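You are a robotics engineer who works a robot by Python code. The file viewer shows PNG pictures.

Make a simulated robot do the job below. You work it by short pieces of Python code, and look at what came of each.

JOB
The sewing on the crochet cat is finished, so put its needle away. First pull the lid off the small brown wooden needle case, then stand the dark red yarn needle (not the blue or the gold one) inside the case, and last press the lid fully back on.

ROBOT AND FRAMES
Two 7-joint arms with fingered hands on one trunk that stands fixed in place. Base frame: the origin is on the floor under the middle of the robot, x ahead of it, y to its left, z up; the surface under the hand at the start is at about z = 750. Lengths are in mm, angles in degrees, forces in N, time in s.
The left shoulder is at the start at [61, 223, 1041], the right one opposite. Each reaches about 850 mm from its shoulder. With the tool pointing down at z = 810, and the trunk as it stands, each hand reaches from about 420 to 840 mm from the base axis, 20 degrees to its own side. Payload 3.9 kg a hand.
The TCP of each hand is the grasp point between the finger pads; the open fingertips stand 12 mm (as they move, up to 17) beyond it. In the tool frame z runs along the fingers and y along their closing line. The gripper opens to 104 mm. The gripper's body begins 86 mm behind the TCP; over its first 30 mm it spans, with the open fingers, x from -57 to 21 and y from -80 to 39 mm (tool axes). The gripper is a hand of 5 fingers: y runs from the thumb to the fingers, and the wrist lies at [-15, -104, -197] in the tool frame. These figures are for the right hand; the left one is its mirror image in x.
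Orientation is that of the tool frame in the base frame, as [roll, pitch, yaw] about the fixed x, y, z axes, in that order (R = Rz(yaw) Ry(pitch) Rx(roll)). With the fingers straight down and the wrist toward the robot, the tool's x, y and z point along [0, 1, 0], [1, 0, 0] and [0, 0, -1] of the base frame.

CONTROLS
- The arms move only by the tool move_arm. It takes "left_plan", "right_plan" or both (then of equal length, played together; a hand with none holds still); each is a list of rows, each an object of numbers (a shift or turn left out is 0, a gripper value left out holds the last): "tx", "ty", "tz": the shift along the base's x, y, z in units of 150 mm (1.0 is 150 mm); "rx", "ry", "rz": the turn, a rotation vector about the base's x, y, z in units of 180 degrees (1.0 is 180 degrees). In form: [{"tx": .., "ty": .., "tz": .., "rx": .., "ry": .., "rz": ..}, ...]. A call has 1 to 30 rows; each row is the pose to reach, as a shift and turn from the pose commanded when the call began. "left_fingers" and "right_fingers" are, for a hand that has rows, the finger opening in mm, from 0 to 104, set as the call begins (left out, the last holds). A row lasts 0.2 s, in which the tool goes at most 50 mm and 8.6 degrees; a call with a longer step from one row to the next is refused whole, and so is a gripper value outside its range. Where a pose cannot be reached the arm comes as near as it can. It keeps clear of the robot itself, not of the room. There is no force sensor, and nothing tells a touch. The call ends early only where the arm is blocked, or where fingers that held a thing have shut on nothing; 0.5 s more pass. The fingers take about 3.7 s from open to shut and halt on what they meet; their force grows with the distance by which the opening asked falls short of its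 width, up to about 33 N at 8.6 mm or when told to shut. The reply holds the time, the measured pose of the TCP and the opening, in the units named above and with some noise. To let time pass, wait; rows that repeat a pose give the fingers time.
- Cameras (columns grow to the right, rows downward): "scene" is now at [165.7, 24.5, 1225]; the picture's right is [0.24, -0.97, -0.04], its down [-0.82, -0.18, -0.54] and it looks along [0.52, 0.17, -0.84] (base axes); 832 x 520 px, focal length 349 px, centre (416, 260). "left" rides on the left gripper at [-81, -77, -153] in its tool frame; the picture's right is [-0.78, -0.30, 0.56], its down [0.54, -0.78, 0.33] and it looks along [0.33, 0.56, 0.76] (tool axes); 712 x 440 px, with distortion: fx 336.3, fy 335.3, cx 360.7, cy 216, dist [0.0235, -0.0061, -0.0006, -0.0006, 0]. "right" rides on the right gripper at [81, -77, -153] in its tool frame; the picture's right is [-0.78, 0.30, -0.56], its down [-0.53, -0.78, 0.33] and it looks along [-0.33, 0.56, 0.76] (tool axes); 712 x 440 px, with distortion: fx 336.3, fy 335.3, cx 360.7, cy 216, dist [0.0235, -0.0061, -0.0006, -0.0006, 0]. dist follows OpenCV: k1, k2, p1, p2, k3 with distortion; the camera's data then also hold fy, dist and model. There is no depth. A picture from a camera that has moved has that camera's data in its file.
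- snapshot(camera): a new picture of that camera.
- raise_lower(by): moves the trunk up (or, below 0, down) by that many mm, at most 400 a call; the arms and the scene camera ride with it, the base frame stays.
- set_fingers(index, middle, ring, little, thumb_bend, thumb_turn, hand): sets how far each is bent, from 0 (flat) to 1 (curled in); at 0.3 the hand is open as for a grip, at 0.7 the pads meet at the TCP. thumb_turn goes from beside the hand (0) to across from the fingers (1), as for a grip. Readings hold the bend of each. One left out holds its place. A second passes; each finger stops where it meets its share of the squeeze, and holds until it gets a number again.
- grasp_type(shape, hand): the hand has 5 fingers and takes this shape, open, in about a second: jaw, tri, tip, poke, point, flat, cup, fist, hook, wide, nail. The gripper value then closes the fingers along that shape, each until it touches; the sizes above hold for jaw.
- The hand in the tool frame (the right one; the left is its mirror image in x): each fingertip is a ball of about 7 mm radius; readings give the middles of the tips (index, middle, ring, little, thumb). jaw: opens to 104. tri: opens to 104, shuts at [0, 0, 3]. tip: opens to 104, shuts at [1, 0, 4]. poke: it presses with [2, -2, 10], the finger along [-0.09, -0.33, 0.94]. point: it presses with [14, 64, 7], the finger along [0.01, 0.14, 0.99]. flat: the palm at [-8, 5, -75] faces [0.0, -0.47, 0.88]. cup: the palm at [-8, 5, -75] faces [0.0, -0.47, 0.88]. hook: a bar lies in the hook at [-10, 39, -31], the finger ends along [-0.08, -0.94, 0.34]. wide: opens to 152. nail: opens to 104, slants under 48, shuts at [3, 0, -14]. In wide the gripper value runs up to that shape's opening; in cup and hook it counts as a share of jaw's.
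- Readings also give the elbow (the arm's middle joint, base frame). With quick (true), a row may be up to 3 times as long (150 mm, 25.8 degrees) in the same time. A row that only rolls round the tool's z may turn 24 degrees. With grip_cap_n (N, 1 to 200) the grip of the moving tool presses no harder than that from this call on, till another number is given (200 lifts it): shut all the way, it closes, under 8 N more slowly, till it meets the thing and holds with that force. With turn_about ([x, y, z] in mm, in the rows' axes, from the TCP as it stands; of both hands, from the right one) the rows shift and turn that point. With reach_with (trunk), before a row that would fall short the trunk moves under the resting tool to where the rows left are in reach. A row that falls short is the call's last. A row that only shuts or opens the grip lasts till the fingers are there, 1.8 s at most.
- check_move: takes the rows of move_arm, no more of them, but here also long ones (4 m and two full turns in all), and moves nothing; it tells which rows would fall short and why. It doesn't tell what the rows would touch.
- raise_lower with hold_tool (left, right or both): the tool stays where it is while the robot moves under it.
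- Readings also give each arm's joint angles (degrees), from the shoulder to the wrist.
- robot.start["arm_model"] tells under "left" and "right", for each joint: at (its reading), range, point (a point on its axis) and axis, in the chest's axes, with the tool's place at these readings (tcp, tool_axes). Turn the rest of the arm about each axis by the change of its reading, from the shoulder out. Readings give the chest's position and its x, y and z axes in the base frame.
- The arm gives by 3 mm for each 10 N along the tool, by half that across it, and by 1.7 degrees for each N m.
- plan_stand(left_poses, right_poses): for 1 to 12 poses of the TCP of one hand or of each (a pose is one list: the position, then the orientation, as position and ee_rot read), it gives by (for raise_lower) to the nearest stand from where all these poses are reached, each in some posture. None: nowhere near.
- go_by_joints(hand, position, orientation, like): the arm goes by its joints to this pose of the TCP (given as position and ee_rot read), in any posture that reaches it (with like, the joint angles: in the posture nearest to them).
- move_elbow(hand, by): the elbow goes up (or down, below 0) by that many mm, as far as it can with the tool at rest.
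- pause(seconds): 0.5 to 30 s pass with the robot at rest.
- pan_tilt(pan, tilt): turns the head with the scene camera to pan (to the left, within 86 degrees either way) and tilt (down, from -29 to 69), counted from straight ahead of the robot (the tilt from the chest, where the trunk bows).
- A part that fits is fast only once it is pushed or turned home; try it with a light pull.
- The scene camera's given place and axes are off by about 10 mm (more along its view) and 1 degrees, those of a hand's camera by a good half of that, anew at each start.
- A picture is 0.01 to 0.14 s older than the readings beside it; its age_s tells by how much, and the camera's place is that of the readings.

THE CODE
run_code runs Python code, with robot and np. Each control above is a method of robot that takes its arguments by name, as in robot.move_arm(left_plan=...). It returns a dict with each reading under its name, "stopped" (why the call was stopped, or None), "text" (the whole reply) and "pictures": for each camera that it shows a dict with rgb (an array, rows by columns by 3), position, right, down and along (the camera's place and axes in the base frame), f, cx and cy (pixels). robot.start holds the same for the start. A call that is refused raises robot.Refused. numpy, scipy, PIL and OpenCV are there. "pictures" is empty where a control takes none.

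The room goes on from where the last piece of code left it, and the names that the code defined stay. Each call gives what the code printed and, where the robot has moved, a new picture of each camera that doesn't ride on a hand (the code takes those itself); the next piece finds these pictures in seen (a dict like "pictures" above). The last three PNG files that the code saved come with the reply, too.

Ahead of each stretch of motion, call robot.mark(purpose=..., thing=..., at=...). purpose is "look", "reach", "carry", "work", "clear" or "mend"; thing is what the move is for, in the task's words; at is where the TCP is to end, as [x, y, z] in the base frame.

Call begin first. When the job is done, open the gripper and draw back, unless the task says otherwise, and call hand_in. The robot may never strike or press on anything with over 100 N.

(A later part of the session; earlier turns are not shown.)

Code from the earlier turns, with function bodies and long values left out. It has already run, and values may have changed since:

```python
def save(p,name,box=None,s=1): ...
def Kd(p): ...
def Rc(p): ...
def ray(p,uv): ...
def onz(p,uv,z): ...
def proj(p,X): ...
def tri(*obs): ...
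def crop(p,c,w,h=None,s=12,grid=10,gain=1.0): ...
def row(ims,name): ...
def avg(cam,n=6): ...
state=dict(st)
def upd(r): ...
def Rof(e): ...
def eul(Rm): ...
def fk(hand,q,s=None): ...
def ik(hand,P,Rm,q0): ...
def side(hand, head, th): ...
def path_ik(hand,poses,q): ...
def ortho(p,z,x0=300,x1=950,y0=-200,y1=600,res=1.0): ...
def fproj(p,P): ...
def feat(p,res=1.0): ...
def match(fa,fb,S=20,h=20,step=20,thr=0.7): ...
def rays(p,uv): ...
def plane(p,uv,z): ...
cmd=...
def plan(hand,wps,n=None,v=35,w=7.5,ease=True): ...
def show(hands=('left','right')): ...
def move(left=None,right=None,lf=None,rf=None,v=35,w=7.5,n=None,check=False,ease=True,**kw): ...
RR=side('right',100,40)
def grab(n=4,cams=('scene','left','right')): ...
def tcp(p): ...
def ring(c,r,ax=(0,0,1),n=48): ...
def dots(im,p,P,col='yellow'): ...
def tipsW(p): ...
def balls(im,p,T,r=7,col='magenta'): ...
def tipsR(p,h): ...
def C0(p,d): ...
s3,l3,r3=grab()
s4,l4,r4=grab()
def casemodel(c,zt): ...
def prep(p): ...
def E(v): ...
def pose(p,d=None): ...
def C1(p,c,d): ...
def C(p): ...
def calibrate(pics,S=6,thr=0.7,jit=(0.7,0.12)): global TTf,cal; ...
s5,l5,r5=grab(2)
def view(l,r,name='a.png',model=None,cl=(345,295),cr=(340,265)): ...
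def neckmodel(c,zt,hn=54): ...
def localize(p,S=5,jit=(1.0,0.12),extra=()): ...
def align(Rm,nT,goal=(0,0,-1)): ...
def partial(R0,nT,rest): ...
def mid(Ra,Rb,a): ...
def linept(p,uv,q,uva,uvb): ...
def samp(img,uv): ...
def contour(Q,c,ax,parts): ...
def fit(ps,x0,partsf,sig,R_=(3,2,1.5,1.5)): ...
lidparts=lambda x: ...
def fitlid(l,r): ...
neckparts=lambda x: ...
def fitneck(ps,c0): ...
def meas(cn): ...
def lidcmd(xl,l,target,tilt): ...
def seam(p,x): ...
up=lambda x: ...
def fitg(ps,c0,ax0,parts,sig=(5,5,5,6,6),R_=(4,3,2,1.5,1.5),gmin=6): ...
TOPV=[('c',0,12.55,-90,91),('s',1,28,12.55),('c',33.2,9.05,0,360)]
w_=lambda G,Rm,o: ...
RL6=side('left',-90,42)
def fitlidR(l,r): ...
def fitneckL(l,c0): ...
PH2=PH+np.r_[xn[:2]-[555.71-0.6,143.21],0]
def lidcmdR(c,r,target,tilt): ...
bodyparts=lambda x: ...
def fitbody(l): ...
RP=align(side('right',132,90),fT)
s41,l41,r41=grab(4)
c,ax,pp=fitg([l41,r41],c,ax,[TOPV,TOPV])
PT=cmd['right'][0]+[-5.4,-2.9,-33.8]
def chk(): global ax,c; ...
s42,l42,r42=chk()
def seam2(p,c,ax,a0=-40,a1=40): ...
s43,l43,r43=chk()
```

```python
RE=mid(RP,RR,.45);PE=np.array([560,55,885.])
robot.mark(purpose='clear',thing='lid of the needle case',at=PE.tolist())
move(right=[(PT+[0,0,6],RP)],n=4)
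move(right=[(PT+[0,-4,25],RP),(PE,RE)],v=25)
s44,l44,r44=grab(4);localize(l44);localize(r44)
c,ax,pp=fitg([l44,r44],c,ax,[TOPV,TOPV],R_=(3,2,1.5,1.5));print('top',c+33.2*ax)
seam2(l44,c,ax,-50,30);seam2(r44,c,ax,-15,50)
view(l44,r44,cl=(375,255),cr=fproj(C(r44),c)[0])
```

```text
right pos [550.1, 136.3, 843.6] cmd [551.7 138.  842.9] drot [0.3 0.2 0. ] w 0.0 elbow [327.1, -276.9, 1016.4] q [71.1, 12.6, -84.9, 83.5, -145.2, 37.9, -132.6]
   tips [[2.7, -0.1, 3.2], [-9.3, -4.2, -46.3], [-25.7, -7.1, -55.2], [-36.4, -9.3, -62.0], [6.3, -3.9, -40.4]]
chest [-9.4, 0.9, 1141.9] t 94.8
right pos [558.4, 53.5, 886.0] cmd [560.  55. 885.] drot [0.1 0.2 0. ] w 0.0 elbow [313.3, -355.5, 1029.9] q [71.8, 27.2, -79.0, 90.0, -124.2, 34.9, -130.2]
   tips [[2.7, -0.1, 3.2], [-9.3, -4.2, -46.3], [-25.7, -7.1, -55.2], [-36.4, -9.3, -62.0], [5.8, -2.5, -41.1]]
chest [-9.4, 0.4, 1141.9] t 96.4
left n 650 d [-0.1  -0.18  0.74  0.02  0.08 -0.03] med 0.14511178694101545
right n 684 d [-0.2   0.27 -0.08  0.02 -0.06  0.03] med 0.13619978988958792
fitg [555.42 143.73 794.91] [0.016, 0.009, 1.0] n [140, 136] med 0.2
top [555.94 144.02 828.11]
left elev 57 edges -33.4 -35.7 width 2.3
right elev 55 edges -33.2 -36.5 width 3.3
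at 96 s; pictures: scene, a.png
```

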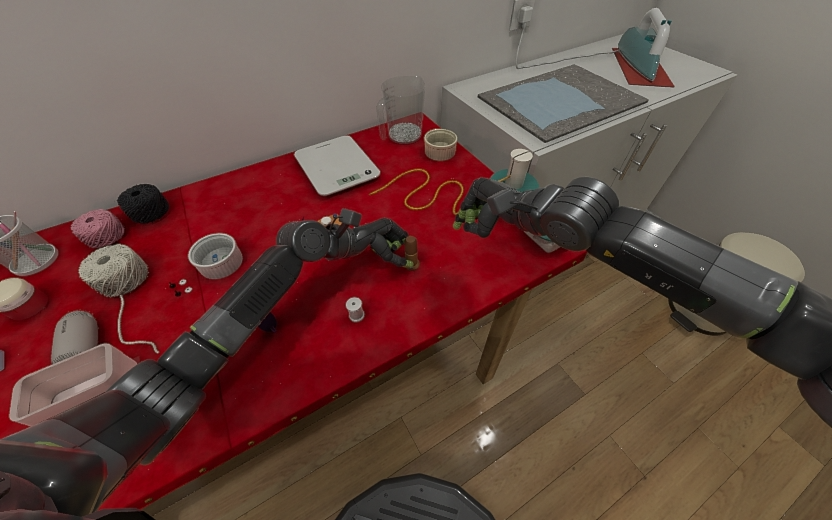

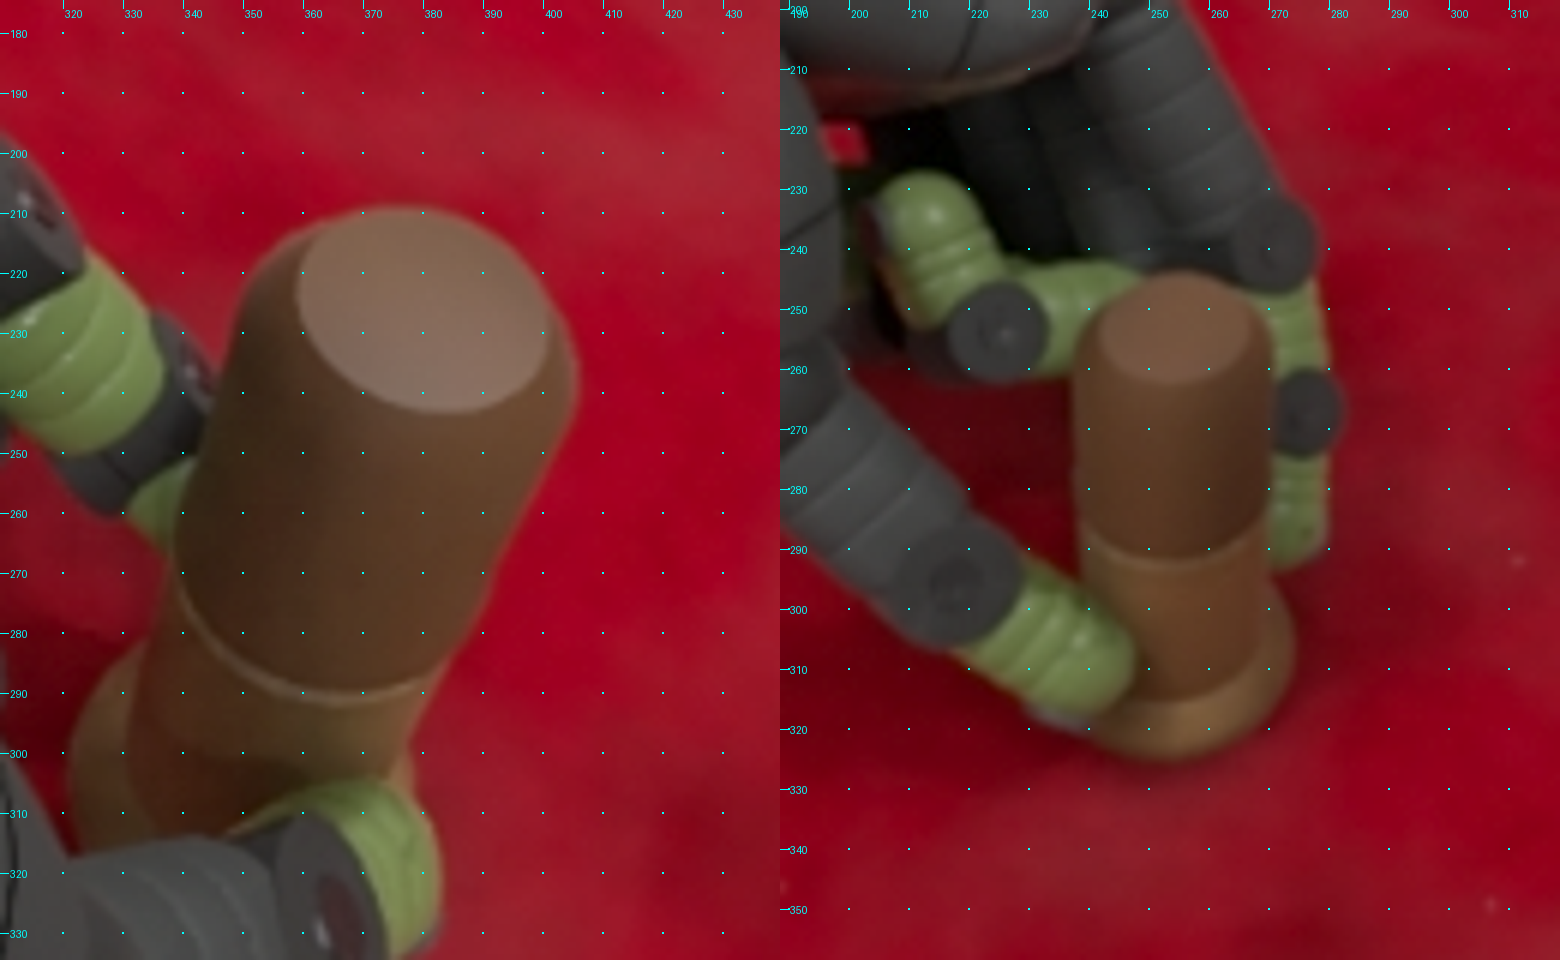

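```python
PH3=PH2+[0,0.4,38]
robot.mark(purpose='reach',thing='lid of the needle case',at=PH3.round().tolist())
move(left=[(PH2,RL6)],n=1,lf=38)
move(left=[(PH3,RL6)],n=3)
def chk2():
    global c,ax
    s,l,r=grab(4);localize(l);localize(r)
    c,ax,pp=fitg([l,r],c,ax,[TOPV,TOPV]);P,Rm=pose(l);print('top',c+33.2*ax,'pinch',P+Rm@[0,0,3.1])
    seam2(r,c,ax,-15,50)
    view(l,r,cl=(355,290),cr=(255,280));return s,l,r
s45,l45,r45=chk2()
```

```text
left pos [554.0, 144.9, 773.4] cmd [555.7 145.5 771.4] drot [ 0.2 -0.1  0.2] w 36.2 elbow [154.6, 377.5, 879.3] q [25.6, 28.9, -21.2, 85.6, 66.4, -47.4, 22.0]
   tips [[0.4, 26.2, 4.2], [9.7, -3.8, -48.3], [24.9, -6.9, -55.9], [37.1, -8.1, -63.2], [0.6, -27.1, 3.3]]
chest [-8.0, 1.0, 1140.8] t 98.0
left pos [553.5, 148.0, 811.6] cmd [555.7 145.9 809.4] drot [ 0.2 -0.1  0.2] w 36.3 elbow [159.6, 385.1, 883.4] q [27.1, 30.7, -20.4, 90.6, 64.6, -51.2, 28.0]
   tips [[0.4, 26.2, 4.2], [8.8, -3.9, -47.5], [25.0, -6.9, -55.3], [37.5, -7.7, -61.4], [0.6, -27.1, 3.3]]
chest [-8.0, 1.0, 1140.8] t 99.2
left n 660 d [-0.39 -0.28  0.26  0.07 -0.01 -0.01] med 0.12742839095363934
right n 521 d [-0.24  0.43 -0.13  0.02 -0.02  0.02] med 0.13884279912571174
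fitg [554.96 142.94 794.39] [0.006, -0.004, 1.0] n [144, 142] med 0.2
top [555.18 142.81 827.59] pinch [554.1  144.04 809.06]
right elev 55 edges -33.2 -36.6 width 3.4
at 99 s; pictures: scene, a.png
```

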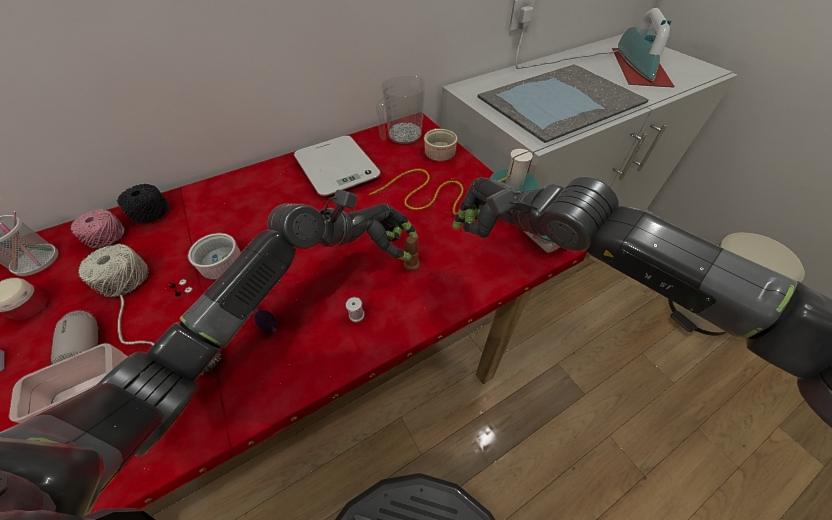

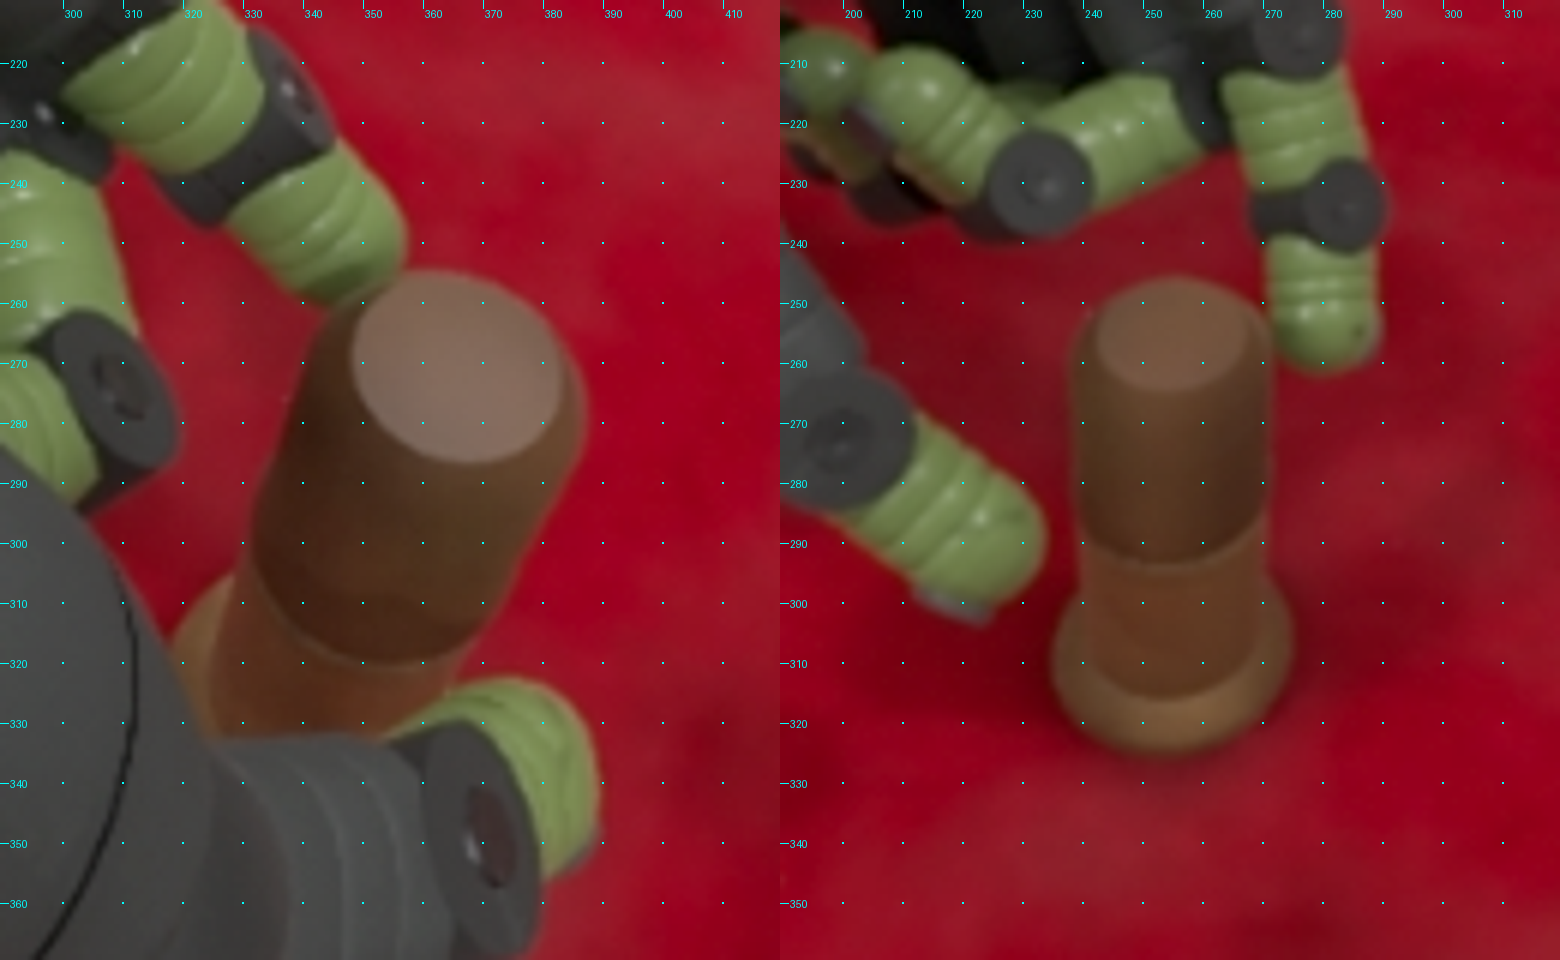

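```python
PH4=PH3+[1.3,-1.0,0]
move(left=[(PH4,RL6)],n=1)
move(left=[(PH4,RL6)],n=1,lf=0,grip_cap_n=5)
robot.mark(purpose='work',thing='lid of the needle case',at=(PH4+[0,0,4]).round().tolist())
move(left=[(PH4+[0,0,4],RL6)],n=3)
c=c+[0,0,4]
s46,l46,r46=chk2()
row([crop(r45,(255,285),70,100,s=9,gain=1.4),crop(r46,(255,285),70,100,s=9,gain=1.4)],'b.png')
```

```text
left pos [555.3, 145.4, 811.4] cmd [557.  144.9 809.4] drot [ 0.1 -0.2  0.2] w 36.3 elbow [161.3, 385.9, 886.1] q [27.4, 30.4, -20.6, 90.3, 64.5, -51.2, 27.9]
   tips [[0.4, 26.2, 4.2], [8.8, -3.9, -47.5], [25.0, -6.9, -55.3], [37.5, -7.7, -61.4], [0.6, -27.1, 3.3]]
chest [-7.9, 1.0, 1140.8] t 99.7
left pos [555.2, 145.6, 811.3] cmd [557.  144.9 809.4] drot [ 0.2 -0.1  0.2] w 16.9 elbow [161.3, 385.9, 886.1] q [27.4, 30.4, -20.6, 90.3, 64.5, -51.2, 27.9]
   tips [[0.1, 17.1, 4.7], [9.2, -4.3, -51.6], [24.7, -7.0, -59.4], [36.4, -8.7, -64.7], [-0.2, -18.1, 3.0]]
chest [-8.0, 1.0, 1140.8] t 101.0
left pos [556.0, 144.3, 816.0] cmd [557.  144.9 813.4] drot [ 0.1 -0.1  0.2] w 16.6 elbow [162.5, 382.5, 884.7] q [27.8, 30.5, -20.6, 90.6, 64.3, -51.7, 28.6]
   tips [[0.1, 17.1, 4.7], [8.3, -3.6, -56.8], [25.2, -5.9, -62.9], [37.5, -5.5, -69.3], [-0.2, -18.1, 3.0]]
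chest [-8.0, 1.0, 1140.8] t 101.9
left n 658 d [-0.01 -0.46  0.67  0.1   0.03  0.03] med 0.13928705409826136
right n 496 d [-0.21  0.42 -0.25  0.02 -0.03  0.02] med 0.14891445926335223
fitg [556.01 143.06 799.26] [0.009, -0.01, 1.0] n [115, 116] med 0.2
top [556.3  142.72 832.46] pinch [556.62 141.62 813.77]
right elev 55 edges -33.5 -36.6 width 3.1
at 102 s; pictures: scene, a.png, b.png
```

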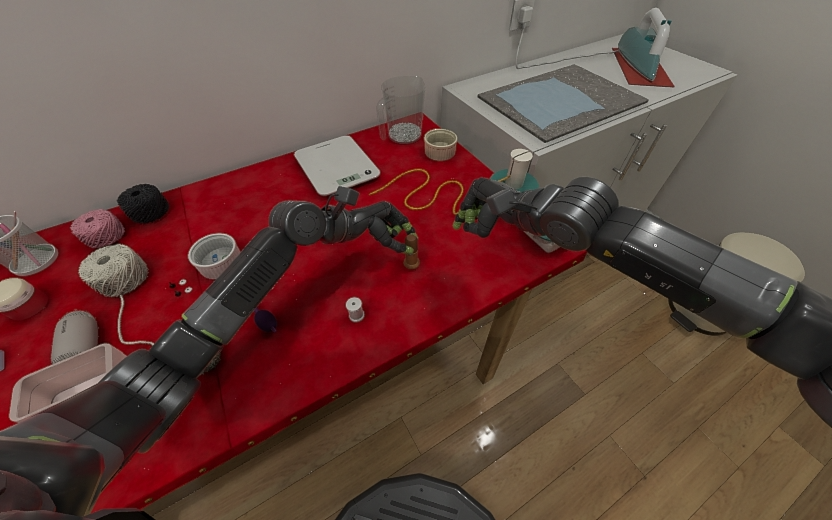

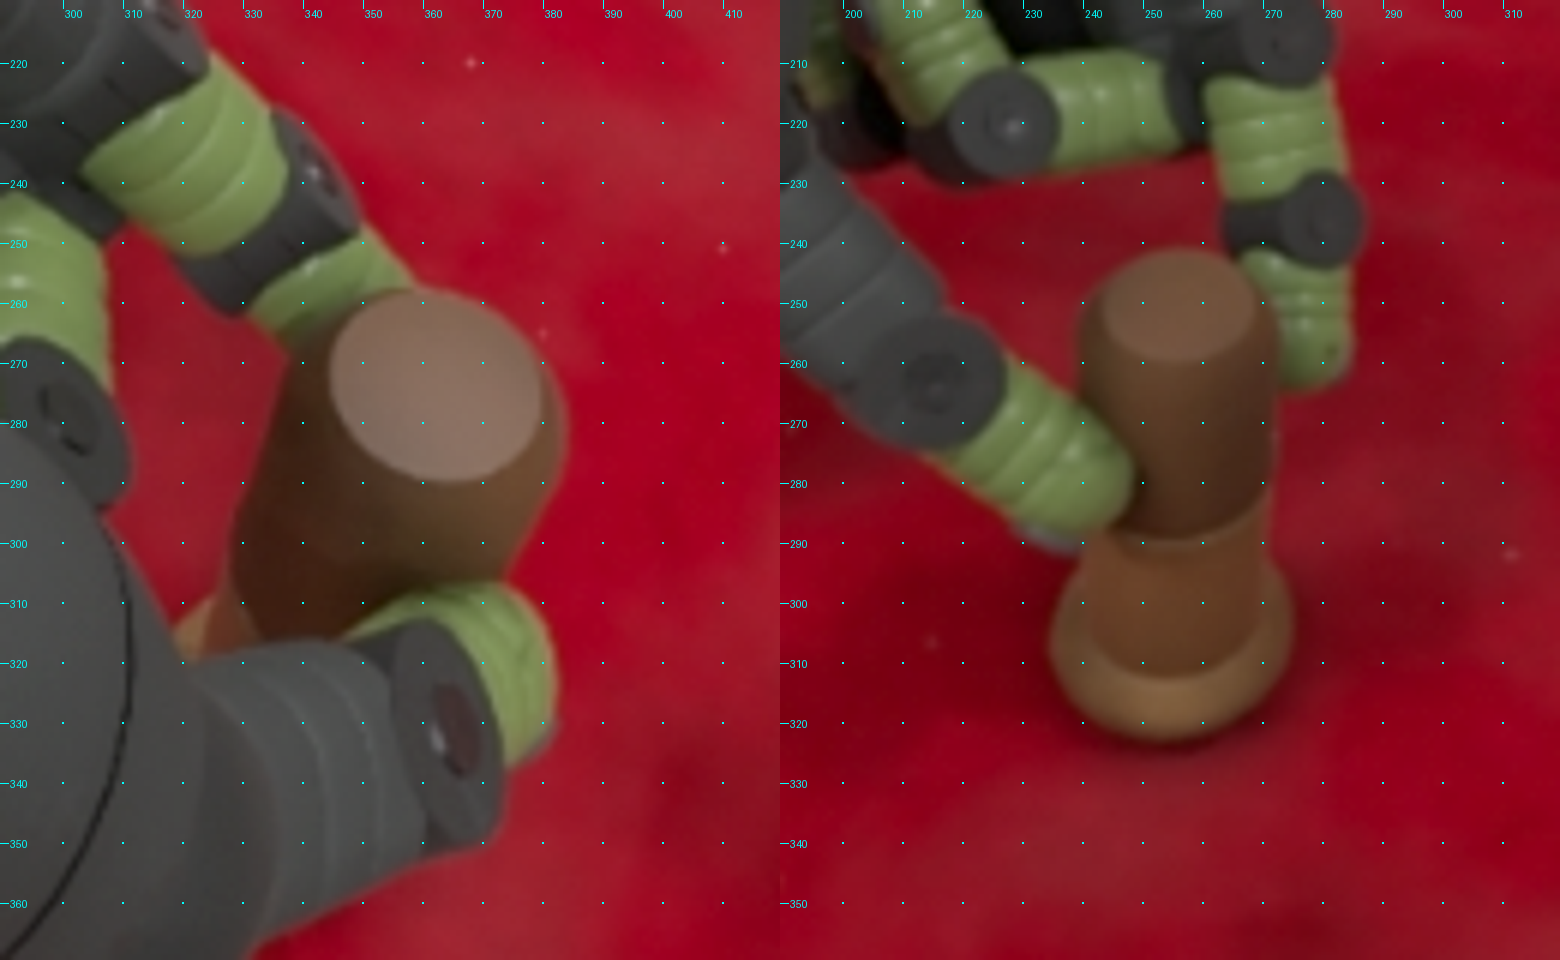

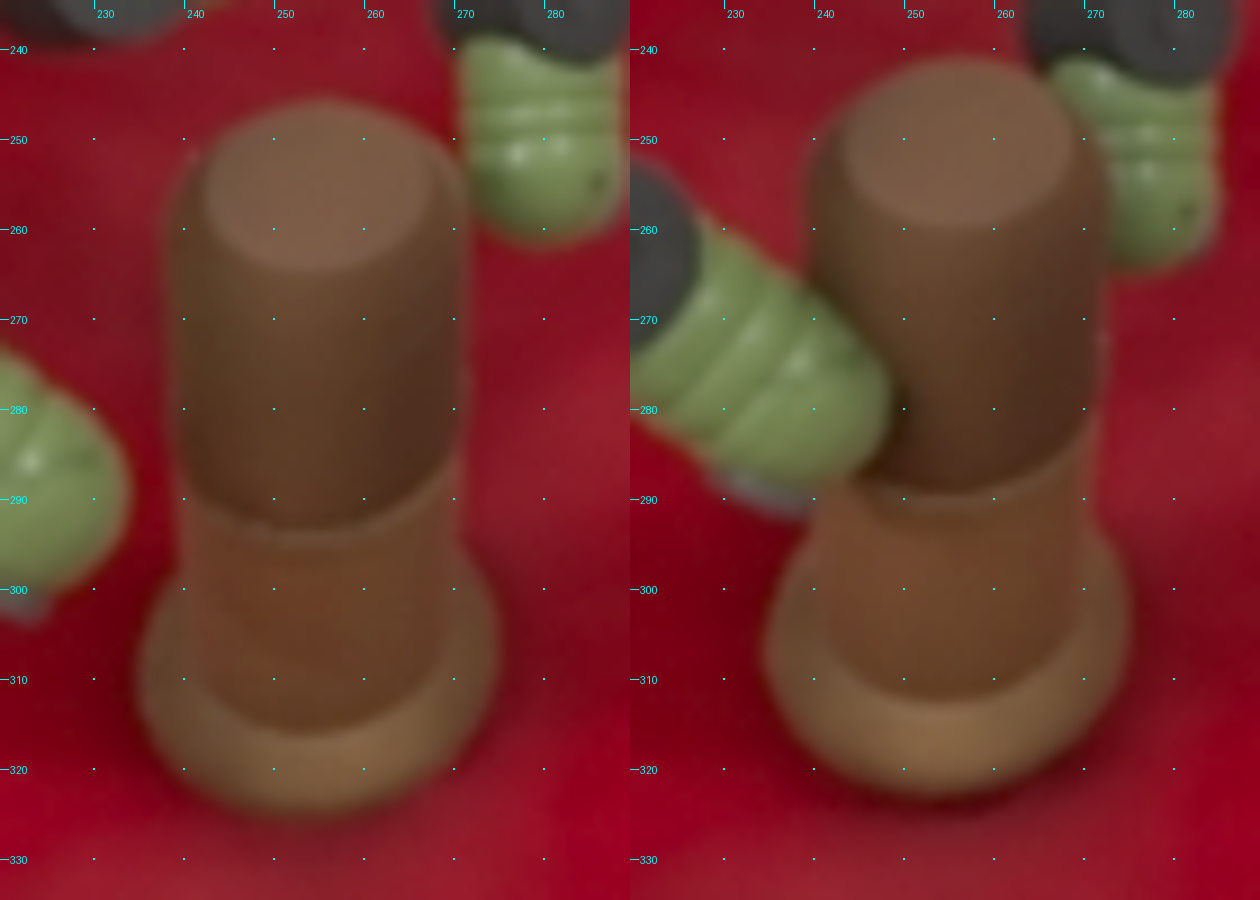

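```python
PH5=PH4+[0,0,-0.7]
robot.mark(purpose='carry',thing='needle case',at=PH5.round().tolist())
move(left=[(PH5,RL6)],n=3)
PF=PH5-130*RL6[:,2]+[0,0,10]
robot.mark(purpose='clear',thing='needle case',at=PF.round().tolist())
move(left=[(PH5,RL6)],n=1,lf=48)
if state['left_width']>38:
    move(left=[(PF,RL6)],v=25,lf=70)
s47,l47,r47=grab(4);localize(l47);localize(r47);localize(s47,jit=(2,.2))
c,ax,pp=fitg([l47,r47],c-[0,0,4.8],ax,[TOPV,TOPV]);print('top',c+33.2*ax)
row([crop(l47,fproj(C(l47),c)[0],90,s=9,gain=1.4),crop(r47,(255,285),90,s=9,gain=1.4)],'a.png')
row([crop(s3,(310,260),600,340,s=2,grid=1000)],'b.png');row([crop(s47,(310,260),600,340,s=2,grid=1000)],'c.png')
```

```text
left pos [555.4, 144.3, 811.2] cmd [557.  144.9 808.7] drot [ 0.1 -0.1  0.2] w 16.6 elbow [162.7, 379.5, 884.2] q [27.6, 30.3, -20.7, 90.1, 64.5, -51.2, 27.9]
   tips [[0.1, 17.1, 4.7], [8.8, -2.2, -57.1], [25.2, -6.6, -63.8], [37.5, -5.5, -69.3], [-0.2, -18.1, 3.0]]
chest [-8.0, 1.0, 1140.8] t 102.9
left pos [555.4, 144.3, 811.1] cmd [557.  144.9 808.7] drot [ 0.2 -0.1  0.2] w 47.2 elbow [162.7, 379.5, 884.2] q [27.6, 30.3, -20.7, 90.1, 64.5, -51.2, 27.9]
   tips [[-0.3, 30.7, 4.0], [8.6, -4.0, -47.4], [24.5, -7.0, -57.0], [37.8, -7.0, -63.4], [0.1, -32.1, 3.1]]
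chest [-8.0, 1.0, 1140.8] t 104.7
left pos [556.7, 241.1, 907.8] cmd [557.  241.5 905.7] drot [ 0.2 -0.1  0.2] w 72.5 elbow [167.2, 442.7, 930.8] q [32.9, 41.7, -12.4, 91.6, 77.7, -62.5, 26.2]
   tips [[-0.5, 42.8, 3.5], [8.6, -4.0, -47.4], [24.9, -6.6, -55.0], [36.2, -8.2, -62.1], [-0.8, -42.7, 3.0]]
chest [-7.9, 1.5, 1140.8] t 106.7
left n 594 d [0.79 0.49 0.49 0.01 0.01 0.02] med 0.13353805015821862
right n 852 d [-0.05  0.17  0.2   0.01 -0.02  0.06] med 0.14660838714821978
scene n 1335 d [ 0.15 -0.85 -0.21 -0.04  0.01 -0.01] med 0.1318142505976425
fitg [555.71 142.87 794.36] [0.003, -0.001, 1.0] n [142, 138] med 0.2
top [555.8  142.83 827.56]
at 107 s; pictures: scene, a.png, b.png, c.png
```

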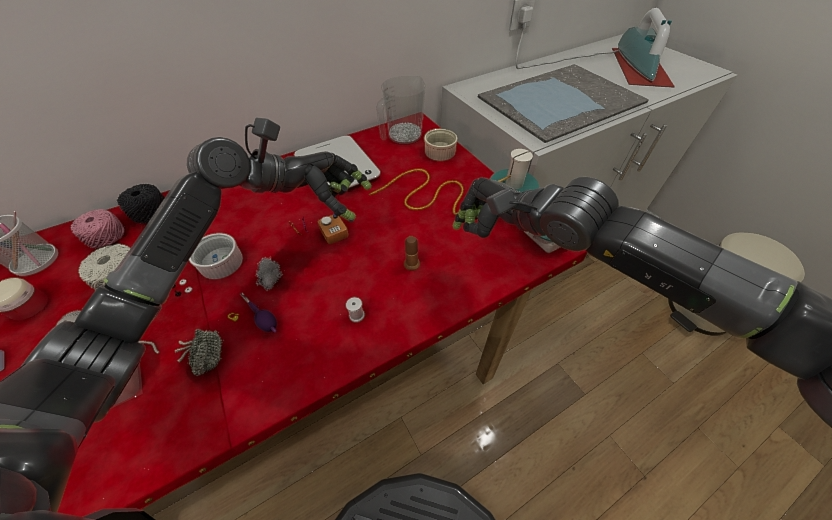

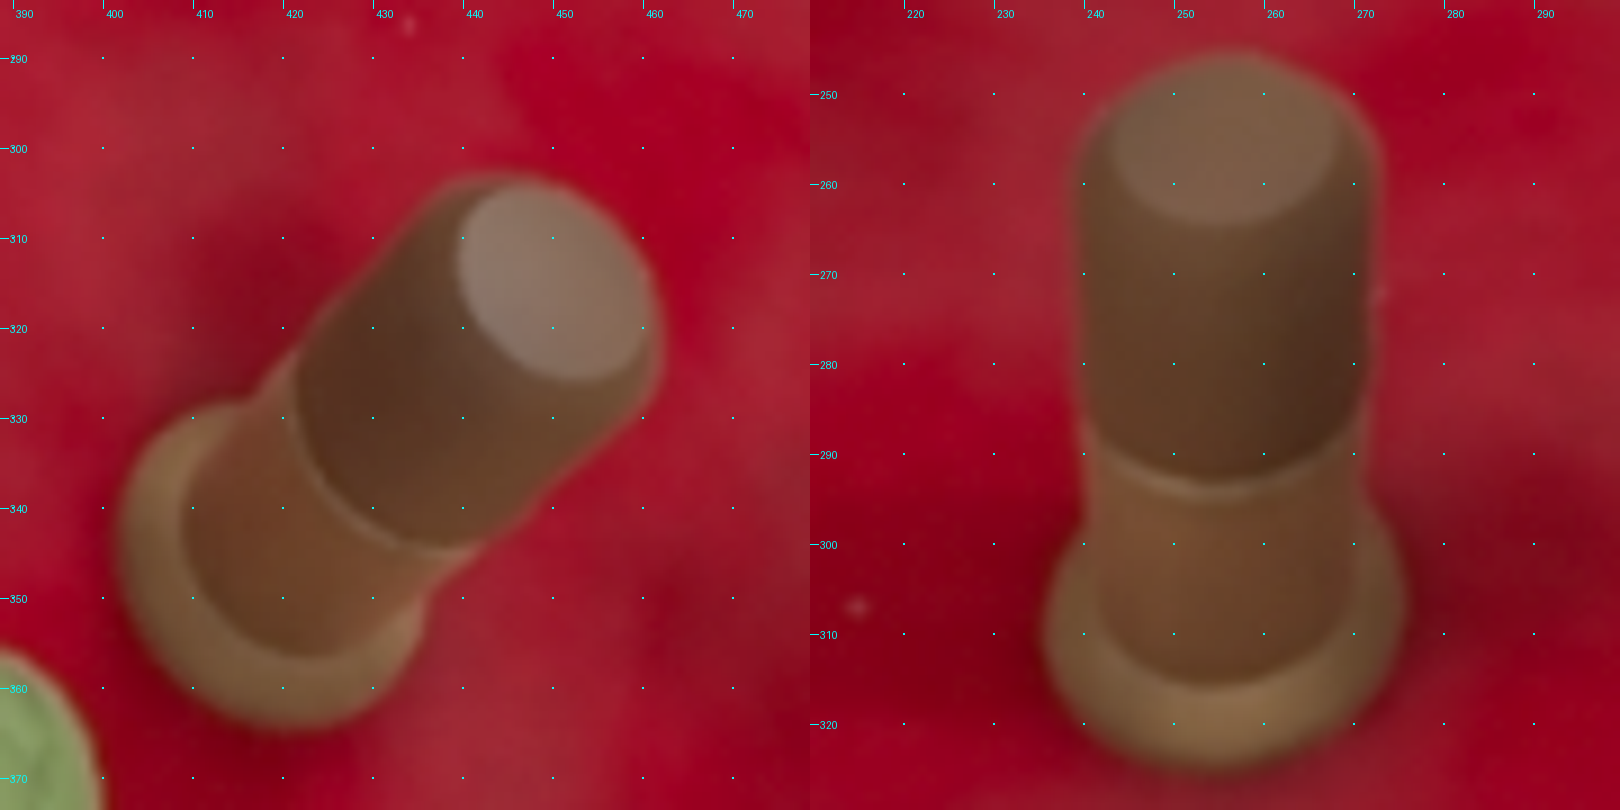

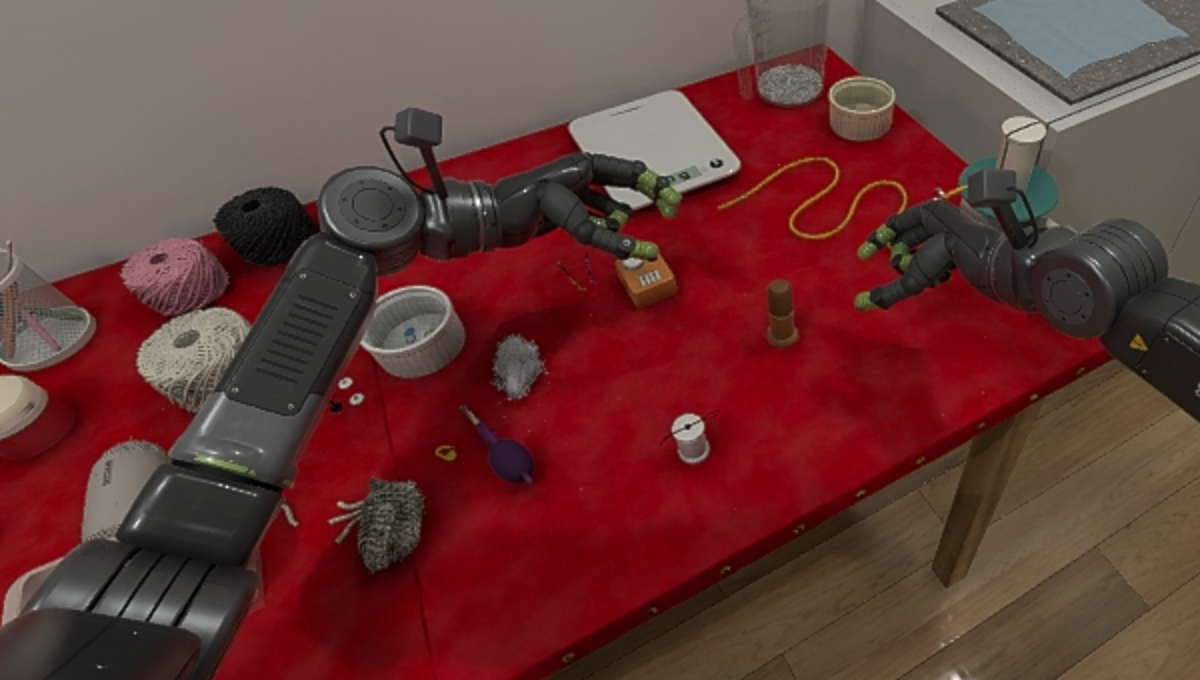

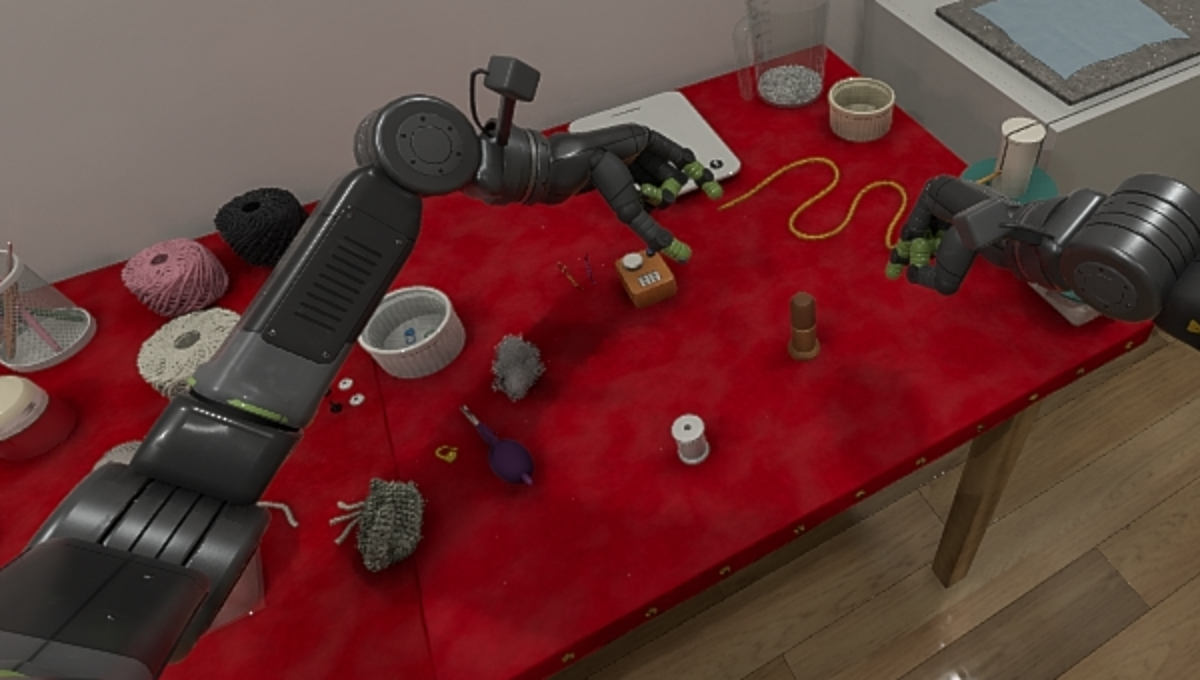

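```python
robot.mark(purpose='clear',thing='needle case',at=PE.tolist())
r=upd(robot.grasp_type(shape='jaw',hand='right'));show()
```

```text
left pos [556.6, 240.9, 907.5] cmd [557.  241.5 905.7] drot [ 0.1 -0.1  0.2] w 72.5 elbow [165.9, 439.0, 933.0] q [32.9, 41.7, -12.4, 91.6, 77.7, -62.5, 26.2]
   tips [[-0.5, 42.8, 3.5], [8.6, -4.0, -47.4], [24.9, -6.6, -55.0], [36.2, -8.2, -62.1], [-0.8, -42.7, 3.0]]
right pos [558.2, 55.0, 884.8] cmd [560.  55. 885.] drot [0.1 0.1 0.1] w 97.1 elbow [313.3, -355.5, 1029.9] q [71.8, 27.1, -79.1, 90.0, -124.2, 34.9, -130.2]
   tips [[4.5, 53.1, 3.7], [-10.5, 54.2, 5.2], [-26.3, 51.4, 2.1], [-44.9, 47.0, -14.1], [0.2, -56.2, 2.6]]
chest [-7.9, 1.5, 1140.8] t 107.6
at 108 s; pictures: scene
```

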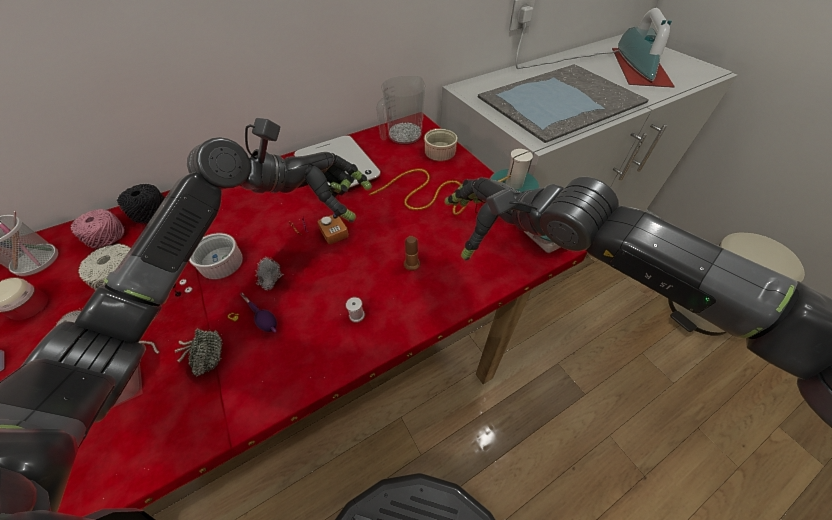

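Request:
hand_in()

```text
Handed in.
```

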